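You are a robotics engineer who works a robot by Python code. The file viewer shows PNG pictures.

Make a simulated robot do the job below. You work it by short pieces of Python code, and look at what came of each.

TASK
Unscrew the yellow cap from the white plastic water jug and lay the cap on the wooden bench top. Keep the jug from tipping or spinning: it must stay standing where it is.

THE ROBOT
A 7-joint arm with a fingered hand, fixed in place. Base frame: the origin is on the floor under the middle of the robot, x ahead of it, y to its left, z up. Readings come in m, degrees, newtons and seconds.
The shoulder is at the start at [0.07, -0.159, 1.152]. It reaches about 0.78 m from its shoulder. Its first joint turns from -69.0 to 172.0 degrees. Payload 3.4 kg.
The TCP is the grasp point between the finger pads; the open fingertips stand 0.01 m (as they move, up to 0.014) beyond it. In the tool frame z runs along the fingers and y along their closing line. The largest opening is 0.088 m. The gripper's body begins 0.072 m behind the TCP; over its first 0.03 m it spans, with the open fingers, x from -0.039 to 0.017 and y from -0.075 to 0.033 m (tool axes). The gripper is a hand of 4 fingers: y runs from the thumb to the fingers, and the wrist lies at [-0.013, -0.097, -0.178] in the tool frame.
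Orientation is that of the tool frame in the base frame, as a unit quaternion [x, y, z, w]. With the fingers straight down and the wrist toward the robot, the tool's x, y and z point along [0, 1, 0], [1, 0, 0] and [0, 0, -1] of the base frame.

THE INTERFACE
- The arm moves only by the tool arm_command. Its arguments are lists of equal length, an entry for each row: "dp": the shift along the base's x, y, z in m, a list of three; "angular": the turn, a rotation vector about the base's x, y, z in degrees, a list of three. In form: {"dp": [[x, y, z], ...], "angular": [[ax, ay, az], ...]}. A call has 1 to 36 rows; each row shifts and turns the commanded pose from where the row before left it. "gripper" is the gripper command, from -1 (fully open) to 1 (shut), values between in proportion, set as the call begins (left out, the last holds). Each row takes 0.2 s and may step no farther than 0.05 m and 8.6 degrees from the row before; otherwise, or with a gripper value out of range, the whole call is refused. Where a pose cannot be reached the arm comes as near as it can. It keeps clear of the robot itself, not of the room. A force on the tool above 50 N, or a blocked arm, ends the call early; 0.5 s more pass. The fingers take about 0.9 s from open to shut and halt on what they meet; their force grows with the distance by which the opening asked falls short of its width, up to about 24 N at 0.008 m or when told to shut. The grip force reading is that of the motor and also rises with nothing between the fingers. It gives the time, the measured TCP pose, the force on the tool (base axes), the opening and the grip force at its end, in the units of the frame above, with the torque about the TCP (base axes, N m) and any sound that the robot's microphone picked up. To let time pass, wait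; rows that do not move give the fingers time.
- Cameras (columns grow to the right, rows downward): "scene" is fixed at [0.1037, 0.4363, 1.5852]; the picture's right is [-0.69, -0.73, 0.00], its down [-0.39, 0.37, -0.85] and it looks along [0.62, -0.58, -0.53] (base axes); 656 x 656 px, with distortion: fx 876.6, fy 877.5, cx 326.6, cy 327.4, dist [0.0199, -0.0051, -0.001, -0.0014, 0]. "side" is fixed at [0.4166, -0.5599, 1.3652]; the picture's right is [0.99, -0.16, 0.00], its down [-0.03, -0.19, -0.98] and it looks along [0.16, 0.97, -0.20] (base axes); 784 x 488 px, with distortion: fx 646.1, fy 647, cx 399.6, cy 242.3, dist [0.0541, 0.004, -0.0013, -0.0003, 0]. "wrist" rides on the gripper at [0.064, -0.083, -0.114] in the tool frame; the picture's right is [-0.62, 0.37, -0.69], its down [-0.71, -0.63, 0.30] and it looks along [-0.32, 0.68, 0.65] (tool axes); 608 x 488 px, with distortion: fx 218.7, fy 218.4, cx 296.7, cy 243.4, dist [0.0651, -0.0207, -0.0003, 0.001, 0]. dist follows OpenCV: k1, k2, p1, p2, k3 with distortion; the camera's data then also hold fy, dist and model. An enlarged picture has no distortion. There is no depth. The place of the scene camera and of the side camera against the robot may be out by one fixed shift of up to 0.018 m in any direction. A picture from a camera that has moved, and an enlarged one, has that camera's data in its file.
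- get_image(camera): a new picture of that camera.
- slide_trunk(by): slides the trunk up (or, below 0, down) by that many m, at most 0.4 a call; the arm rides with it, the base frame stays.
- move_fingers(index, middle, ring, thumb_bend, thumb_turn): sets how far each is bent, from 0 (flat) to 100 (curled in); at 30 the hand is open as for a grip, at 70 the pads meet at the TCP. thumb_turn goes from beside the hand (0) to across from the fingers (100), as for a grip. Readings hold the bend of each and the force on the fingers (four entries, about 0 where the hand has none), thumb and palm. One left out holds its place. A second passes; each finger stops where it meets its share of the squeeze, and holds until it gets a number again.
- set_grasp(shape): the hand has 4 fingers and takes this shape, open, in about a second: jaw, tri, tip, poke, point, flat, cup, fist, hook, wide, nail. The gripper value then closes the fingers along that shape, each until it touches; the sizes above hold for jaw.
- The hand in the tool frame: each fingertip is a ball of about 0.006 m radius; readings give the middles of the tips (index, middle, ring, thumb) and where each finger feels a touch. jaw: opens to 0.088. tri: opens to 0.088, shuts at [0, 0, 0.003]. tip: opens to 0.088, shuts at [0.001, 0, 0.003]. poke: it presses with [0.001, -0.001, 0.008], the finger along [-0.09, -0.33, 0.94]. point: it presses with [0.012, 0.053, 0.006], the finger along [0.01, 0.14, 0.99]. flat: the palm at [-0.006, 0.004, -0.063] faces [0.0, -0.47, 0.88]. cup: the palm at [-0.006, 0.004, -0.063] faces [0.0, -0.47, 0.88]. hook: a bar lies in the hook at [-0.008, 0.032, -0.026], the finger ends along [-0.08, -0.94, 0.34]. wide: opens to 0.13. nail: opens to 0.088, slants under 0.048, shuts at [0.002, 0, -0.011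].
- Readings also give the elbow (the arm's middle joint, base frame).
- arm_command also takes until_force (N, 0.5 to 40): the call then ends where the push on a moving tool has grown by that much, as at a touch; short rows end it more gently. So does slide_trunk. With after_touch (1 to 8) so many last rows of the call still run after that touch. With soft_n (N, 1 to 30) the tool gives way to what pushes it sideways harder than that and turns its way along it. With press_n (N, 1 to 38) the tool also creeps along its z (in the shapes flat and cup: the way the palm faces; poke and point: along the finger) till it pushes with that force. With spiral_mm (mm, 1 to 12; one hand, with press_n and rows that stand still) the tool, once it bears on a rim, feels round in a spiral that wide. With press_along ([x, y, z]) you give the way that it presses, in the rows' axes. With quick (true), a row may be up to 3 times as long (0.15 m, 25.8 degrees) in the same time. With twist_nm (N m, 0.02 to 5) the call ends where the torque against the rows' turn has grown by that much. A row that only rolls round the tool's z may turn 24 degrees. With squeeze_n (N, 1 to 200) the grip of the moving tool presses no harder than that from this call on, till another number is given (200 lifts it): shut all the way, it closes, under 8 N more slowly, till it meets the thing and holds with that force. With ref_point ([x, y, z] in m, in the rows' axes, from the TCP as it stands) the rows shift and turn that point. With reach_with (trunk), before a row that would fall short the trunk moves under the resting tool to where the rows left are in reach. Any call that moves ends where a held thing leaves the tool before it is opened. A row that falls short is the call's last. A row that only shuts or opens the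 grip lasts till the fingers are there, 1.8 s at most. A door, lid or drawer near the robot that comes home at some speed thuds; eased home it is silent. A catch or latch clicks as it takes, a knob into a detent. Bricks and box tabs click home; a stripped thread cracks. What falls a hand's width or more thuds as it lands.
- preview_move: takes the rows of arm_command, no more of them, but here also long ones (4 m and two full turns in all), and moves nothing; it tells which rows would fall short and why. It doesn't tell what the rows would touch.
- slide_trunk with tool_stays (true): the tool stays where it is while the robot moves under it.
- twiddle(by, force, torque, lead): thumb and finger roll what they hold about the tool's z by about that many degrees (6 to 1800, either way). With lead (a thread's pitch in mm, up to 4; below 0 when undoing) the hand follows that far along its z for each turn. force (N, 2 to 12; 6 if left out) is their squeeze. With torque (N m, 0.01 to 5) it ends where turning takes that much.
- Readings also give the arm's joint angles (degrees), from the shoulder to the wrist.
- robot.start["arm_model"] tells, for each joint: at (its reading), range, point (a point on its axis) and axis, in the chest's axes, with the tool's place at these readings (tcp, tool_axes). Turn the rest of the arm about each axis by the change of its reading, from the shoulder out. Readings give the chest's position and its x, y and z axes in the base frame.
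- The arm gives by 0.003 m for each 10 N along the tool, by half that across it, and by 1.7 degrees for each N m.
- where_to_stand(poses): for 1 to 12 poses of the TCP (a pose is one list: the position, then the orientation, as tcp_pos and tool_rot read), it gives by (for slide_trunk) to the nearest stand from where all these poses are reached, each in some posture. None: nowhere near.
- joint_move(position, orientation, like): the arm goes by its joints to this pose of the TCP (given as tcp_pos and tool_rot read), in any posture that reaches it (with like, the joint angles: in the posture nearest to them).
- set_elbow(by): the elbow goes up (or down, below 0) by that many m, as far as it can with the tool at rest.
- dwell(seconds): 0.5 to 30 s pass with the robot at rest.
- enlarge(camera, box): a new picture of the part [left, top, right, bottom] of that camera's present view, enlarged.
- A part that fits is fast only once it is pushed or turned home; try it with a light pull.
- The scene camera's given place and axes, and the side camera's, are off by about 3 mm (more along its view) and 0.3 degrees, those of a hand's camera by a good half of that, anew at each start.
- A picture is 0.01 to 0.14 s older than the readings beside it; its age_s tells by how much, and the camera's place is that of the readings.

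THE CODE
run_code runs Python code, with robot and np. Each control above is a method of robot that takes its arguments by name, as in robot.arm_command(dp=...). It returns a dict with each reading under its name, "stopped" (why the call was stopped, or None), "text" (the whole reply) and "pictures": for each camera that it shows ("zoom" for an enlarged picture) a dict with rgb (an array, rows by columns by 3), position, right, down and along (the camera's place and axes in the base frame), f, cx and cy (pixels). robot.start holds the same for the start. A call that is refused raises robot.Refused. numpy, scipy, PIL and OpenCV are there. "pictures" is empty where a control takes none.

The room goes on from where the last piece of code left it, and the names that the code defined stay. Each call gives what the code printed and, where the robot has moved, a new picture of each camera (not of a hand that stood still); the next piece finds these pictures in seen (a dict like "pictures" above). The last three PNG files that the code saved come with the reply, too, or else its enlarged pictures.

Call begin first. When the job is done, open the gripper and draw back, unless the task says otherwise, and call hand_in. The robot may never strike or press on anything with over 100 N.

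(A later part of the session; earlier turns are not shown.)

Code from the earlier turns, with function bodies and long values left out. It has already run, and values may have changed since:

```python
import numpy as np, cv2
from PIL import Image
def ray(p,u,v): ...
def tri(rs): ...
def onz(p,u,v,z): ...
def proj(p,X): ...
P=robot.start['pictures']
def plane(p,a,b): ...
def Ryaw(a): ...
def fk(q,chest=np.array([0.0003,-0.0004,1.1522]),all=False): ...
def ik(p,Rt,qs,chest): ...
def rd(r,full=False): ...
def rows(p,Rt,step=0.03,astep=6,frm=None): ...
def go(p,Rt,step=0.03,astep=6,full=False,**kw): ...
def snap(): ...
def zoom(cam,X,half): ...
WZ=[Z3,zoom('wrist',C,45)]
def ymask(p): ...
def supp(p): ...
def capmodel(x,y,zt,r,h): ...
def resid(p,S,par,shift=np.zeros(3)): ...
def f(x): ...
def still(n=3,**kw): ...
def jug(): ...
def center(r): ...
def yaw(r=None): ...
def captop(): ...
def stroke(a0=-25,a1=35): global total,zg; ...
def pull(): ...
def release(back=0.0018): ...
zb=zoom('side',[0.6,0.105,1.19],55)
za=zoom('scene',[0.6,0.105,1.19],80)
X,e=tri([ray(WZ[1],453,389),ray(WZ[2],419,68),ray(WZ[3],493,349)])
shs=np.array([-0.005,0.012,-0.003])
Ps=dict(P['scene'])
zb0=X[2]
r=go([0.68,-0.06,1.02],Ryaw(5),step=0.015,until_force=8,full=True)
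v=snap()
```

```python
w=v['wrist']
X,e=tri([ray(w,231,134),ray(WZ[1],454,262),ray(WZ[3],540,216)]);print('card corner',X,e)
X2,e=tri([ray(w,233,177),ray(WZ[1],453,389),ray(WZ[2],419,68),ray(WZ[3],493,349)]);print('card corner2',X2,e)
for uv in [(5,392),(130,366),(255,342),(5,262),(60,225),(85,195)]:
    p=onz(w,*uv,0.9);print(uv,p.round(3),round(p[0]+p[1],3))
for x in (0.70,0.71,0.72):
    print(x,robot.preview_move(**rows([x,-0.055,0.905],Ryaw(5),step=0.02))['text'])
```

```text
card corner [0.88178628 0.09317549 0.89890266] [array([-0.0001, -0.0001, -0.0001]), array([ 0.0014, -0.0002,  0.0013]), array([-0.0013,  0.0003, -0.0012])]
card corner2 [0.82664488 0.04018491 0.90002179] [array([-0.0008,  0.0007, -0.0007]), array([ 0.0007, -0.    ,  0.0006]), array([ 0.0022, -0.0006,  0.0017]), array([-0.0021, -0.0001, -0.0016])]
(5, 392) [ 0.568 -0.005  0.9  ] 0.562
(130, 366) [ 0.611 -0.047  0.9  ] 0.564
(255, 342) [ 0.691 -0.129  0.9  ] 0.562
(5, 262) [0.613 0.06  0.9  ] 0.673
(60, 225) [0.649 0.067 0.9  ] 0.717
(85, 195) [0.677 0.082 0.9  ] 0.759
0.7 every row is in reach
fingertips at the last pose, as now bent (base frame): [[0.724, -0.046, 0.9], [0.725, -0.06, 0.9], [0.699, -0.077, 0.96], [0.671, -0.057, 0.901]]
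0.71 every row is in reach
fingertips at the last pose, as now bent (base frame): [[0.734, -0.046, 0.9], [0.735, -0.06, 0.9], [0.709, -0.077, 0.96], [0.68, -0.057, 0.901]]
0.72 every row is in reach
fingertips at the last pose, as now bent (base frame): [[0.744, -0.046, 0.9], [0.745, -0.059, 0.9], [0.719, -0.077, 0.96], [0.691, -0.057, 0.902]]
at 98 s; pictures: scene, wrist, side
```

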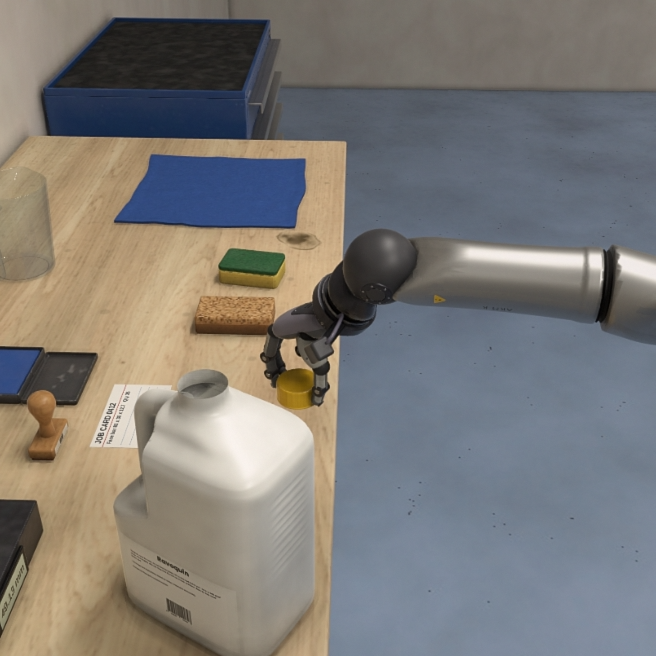

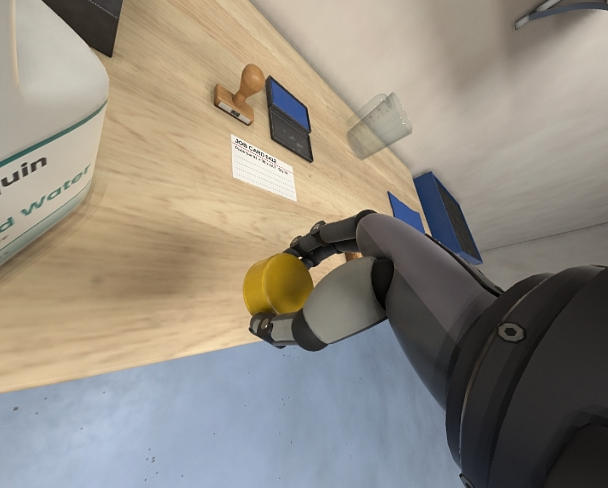

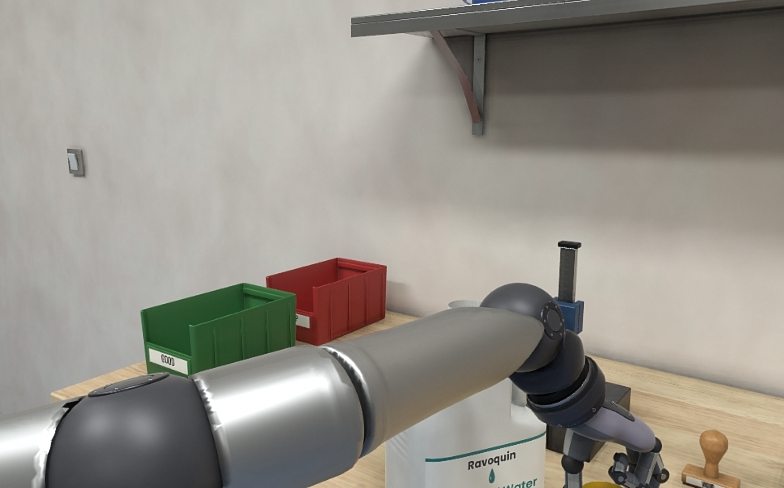

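```python
r=go([0.712,-0.052,0.935],Ryaw(5),step=0.012,until_force=6)
if not r['stopped']:
    r=rd(robot.arm_command(dp=[[0,0,-0.003]]*4+[[0,0,-0.001]]*18,angular=[[0,0,0]]*22,until_force=2),True)
r=rd(robot.dwell(seconds=0.6));print(r.get('mean force'))
zc=zoom('wrist',np.array(r['tcp_pos']),70);Image.fromarray(zc['rgb']).save('c.png')
```

```text
t=102.5 p=[ 0.713  -0.0519  0.9338] rot=[-0.3  0.3  4.6] F=[-0.4, 0.5, -0.1] T=[-0.04, 0.03, 0.0] gap=0.0392 gf=6.6 ff=[3.6, 3.0, 0.1, 0.0, 6.4, 0.1] stop=None
time: 106.7
tcp_pos: [0.7131, -0.0502, 0.9126]
tool_rot: [0.678, 0.735, -0.003, -0.001]
force: [0.4, -0.5, 0.5]
torque: [0.03, -0.03, -0.01]
finger_gap: 0.0389
gripper_force: 8.0
shape: tri
bend: [52.0, 53.0, 100.0, 51.0, 100.0]
finger forces: [4.1, 3.2, 0.0, 0.0, 7.1, 0.1]
fingertips: [[0.0086, 0.0252, 0.0041], [-0.007, 0.0242, 0.0038], [-0.0218, -0.0036, -0.0555], [0.0001, -0.0293, 0.0041]]
touch: [[0.0072, 0.0216, 0.0034], [-0.006, 0.0211, 0.0037], -, [0.0003, -0.0252, 0.0021]]
joint angles: [92.5, 11.3, 73.5, 42.0, 84.0, 48.9, -146.8]
elbow: [0.3516, -0.1869, 1.1278]
joints allow a turn about the tool's z of: [30.0, -10.0]
trunk travel left (down, up): [-0.747, 0.093]
chest position: [0.0018, -0.001, 1.1239]
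chest axes: [[1.0, 0.0, -0.001], [0.0, 1.0, 0.0008], [0.001, -0.0008, 1.0]]
stopped in row 18: the force on the tool changed by as much as was asked; the commanded pose now lies on the row's line, as far along as the tool got
t=107.3 p=[ 0.7132 -0.0501  0.9125] rot=[-0.2  0.3  4.6] F=[0.7, 0.1, 0.6] T=[0.04, 0.01, 0.01] gap=0.0397 gf=6.5 ff=[3.5, 3.3, 0.0, 0.0, 6.7, 0.1] stop=None
[-0.32, 0.32, 0.56]
at 107 s; pictures: scene, wrist, side, c.png
```

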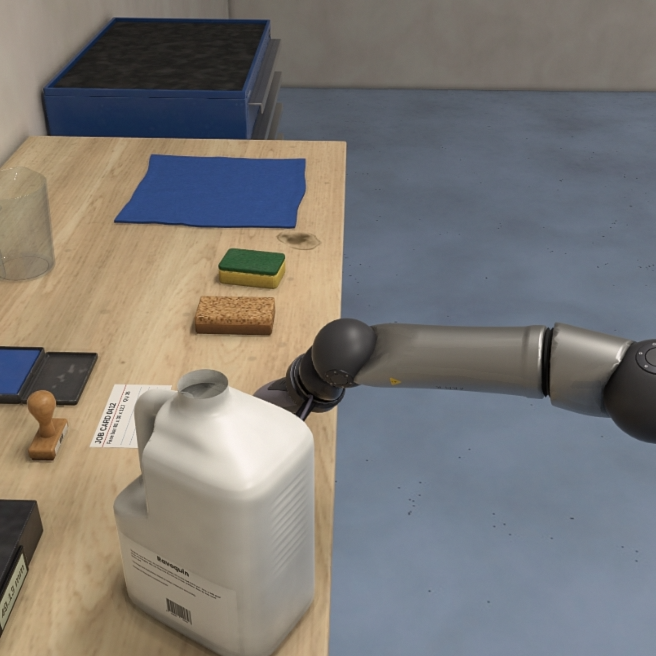

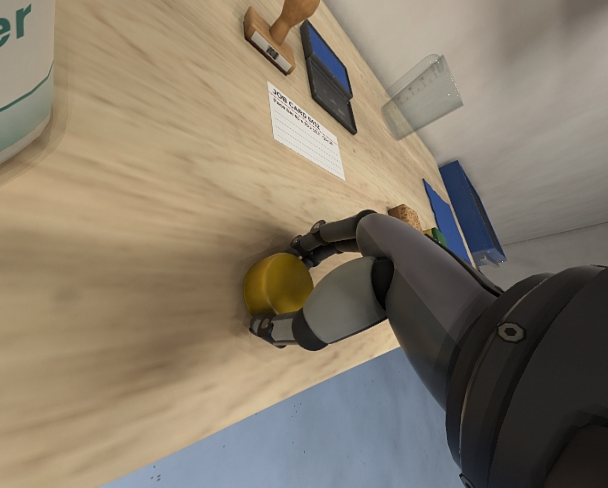

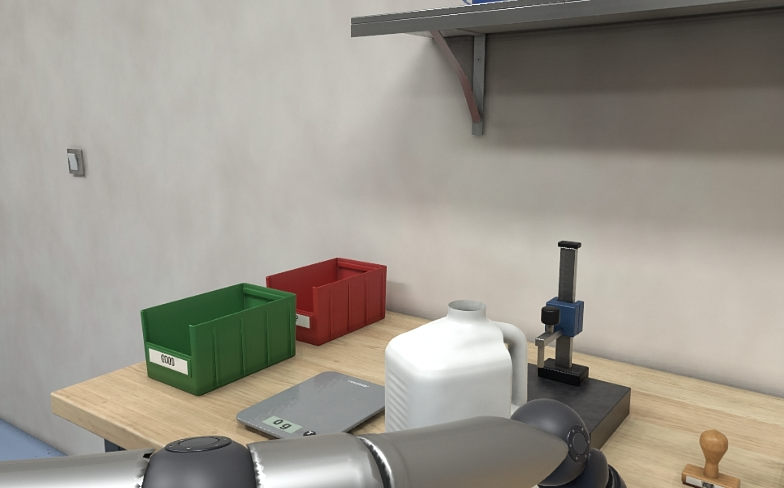

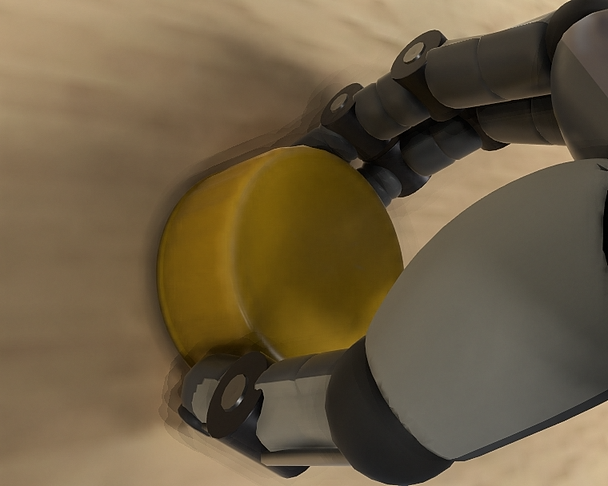

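```python
rd(still(4,gripper=-0.6))
rd(robot.arm_command(dp=[[0,0,0.005]]*4+[[0,0,0.01]]*3,angular=[[0,0,0]]*7))
r=go([0.68,-0.08,1.03],Ryaw(5),step=0.015,full=True)
zc=zoom('wrist',[0.711,-0.05,0.91],55);Image.fromarray(zc['rgb']).save('c.png')
```

```text
t=109.1 p=[ 0.7134 -0.0503  0.9124] rot=[-0.3  0.3  4.6] F=[-0.5, -0.3, -0.6] T=[-0.03, -0.02, 0.02] gap=0.0723 gf=0.1 ff=[0.0, 0.1, 0.0, 0.1, 0.0, 0.0] stop=None
t=111.0 p=[ 0.7122 -0.0509  0.9611] rot=[-0.2  0.3  4.6] F=[0.0, -0.2, 0.3] T=[0.01, 0.01, 0.02] gap=0.0723 gf=0.1 ff=[0.1, 0.1, 0.1, 0.0, 0.0, 0.1] stop=None
time: 112.7
tcp_pos: [0.6792, -0.0809, 1.031]
tool_rot: [0.675, 0.738, 0.0, 0.0]
force: [-0.9, 0.4, -0.3]
torque: [-0.04, -0.03, 0.0]
finger_gap: 0.0723
gripper_force: 0.0
shape: tri
bend: [38.0, 38.0, 95.0, 36.0, 98.0]
finger forces: [0.1, 0.0, 0.0, 0.0, 0.0, 0.0]
fingertips: [[0.0084, 0.0412, 0.0033], [-0.0067, 0.0414, 0.0034], [-0.0207, -0.0059, -0.0473], [-0.0002, -0.041, 0.0028]]
joint angles: [106.8, 23.8, 75.6, 60.4, 86.7, 59.6, -144.8]
elbow: [0.3285, -0.247, 1.1961]
joints allow a turn about the tool's z of: [60.0, -10.0]
trunk travel left (down, up): [-0.747, 0.093]
chest position: [0.002, -0.0011, 1.1239]
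chest axes: [[1.0, 0.0, -0.0012], [0.0, 1.0, 0.0008], [0.0012, -0.0008, 1.0]]
at 113 s; pictures: scene, wrist, side, c.png
```

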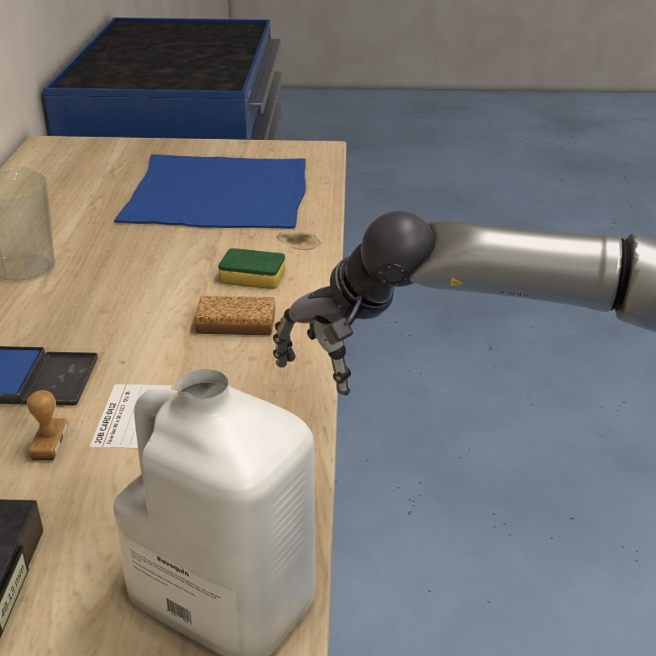

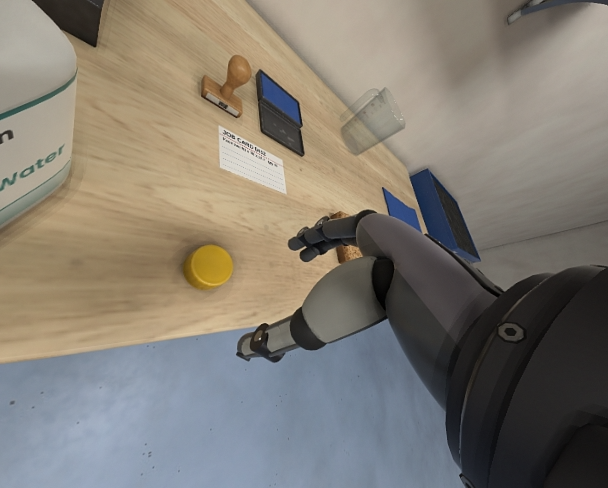

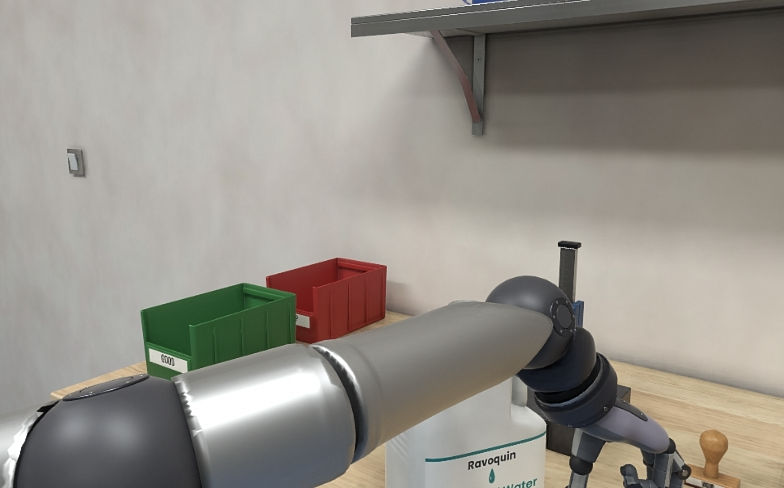

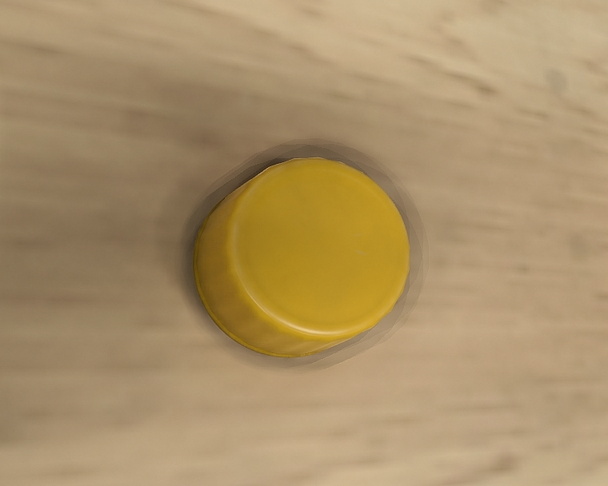

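```python
print(robot.preview_move(**rows([0.55,-0.15,1.22],Ryaw(0),step=0.02))['text'])
go([0.55,-0.15,1.22],Ryaw(0),step=0.02,gripper=-1)
go([0.46,-0.12,1.28],Ryaw(0),step=0.02)
rd(robot.dwell(seconds=2));jug()
w=robot.get_image(camera='wrist')['pictures']['wrist']
zc=zoom('wrist',[0.66,0.02,0.97],110);Image.fromarray(zc['rgb']).save('c.png')
```

```text
every row is in reach
fingertips at the last pose, as now bent (base frame): [[0.591, -0.142, 1.216], [0.591, -0.157, 1.217], [0.544, -0.171, 1.267], [0.508, -0.15, 1.217]]
t=115.6 p=[ 0.5488 -0.1518  1.2202] rot=[0.  0.2 0. ] F=[0.1, -0.4, 0.4] T=[0.02, 0.02, -0.02] gap=0.0798 gf=0.1 ff=[0.0, 0.0, 0.1, 0.0, 0.0, 0.0] stop=None
t=118.4 p=[ 0.4609 -0.1181  1.2799] rot=[0.2 0.  0. ] F=[0.2, 0.5, 0.5] T=[-0.02, 0.01, 0.0] gap=0.0798 gf=0.1 ff=[0.0, 0.1, 0.0, 0.0, 0.0, 0.0] stop=None
t=120.8 p=[ 0.4609 -0.1181  1.2798] rot=[0.2 0.  0. ] F=[-0.8, -0.2, 0.0] T=[-0.03, -0.01, 0.02] gap=0.0798 gf=0.0 ff=[0.0, 0.0, 0.0, 0.0, 0.0, 0.0] stop=None
jug shift mm [('scene', 0.0, 0.0, 0.99), ('scene', 0.0, 0.0, 0.98), ('side', 0.0, 0.0, 1.0), ('side', 0.0, 0.0, 1.0)]
at 124 s; pictures: scene, wrist, side, c.png
```

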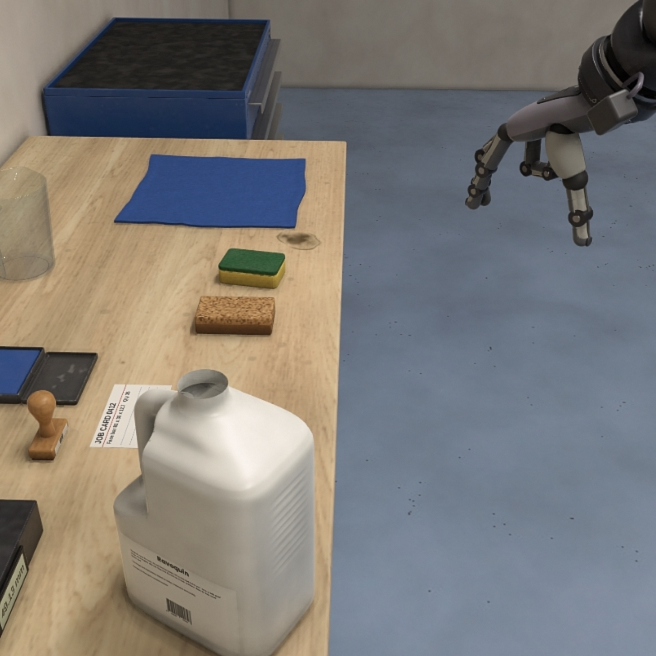

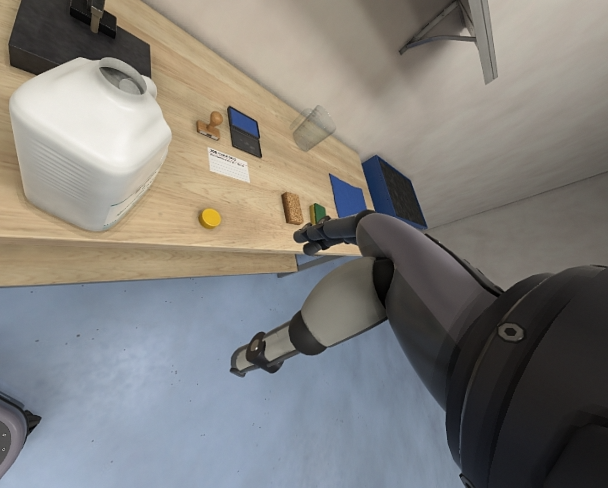

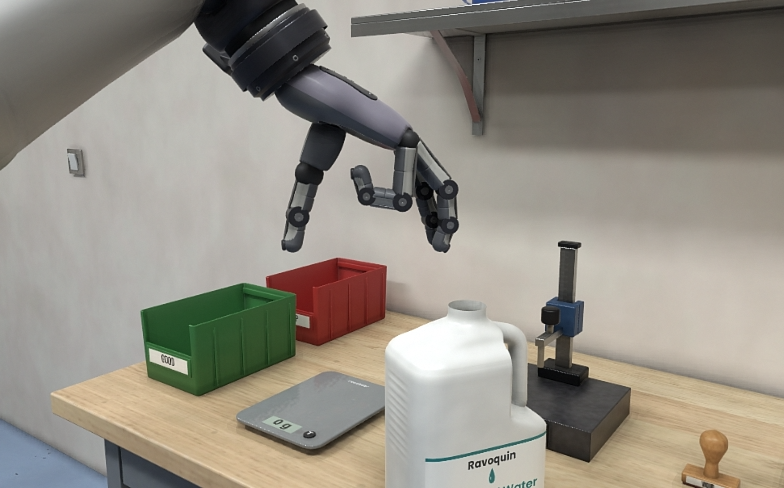

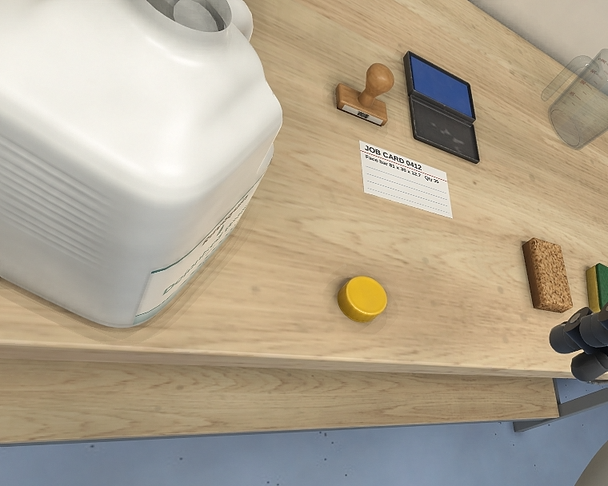

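Request:
hand_in()

```text
Handed in.
```

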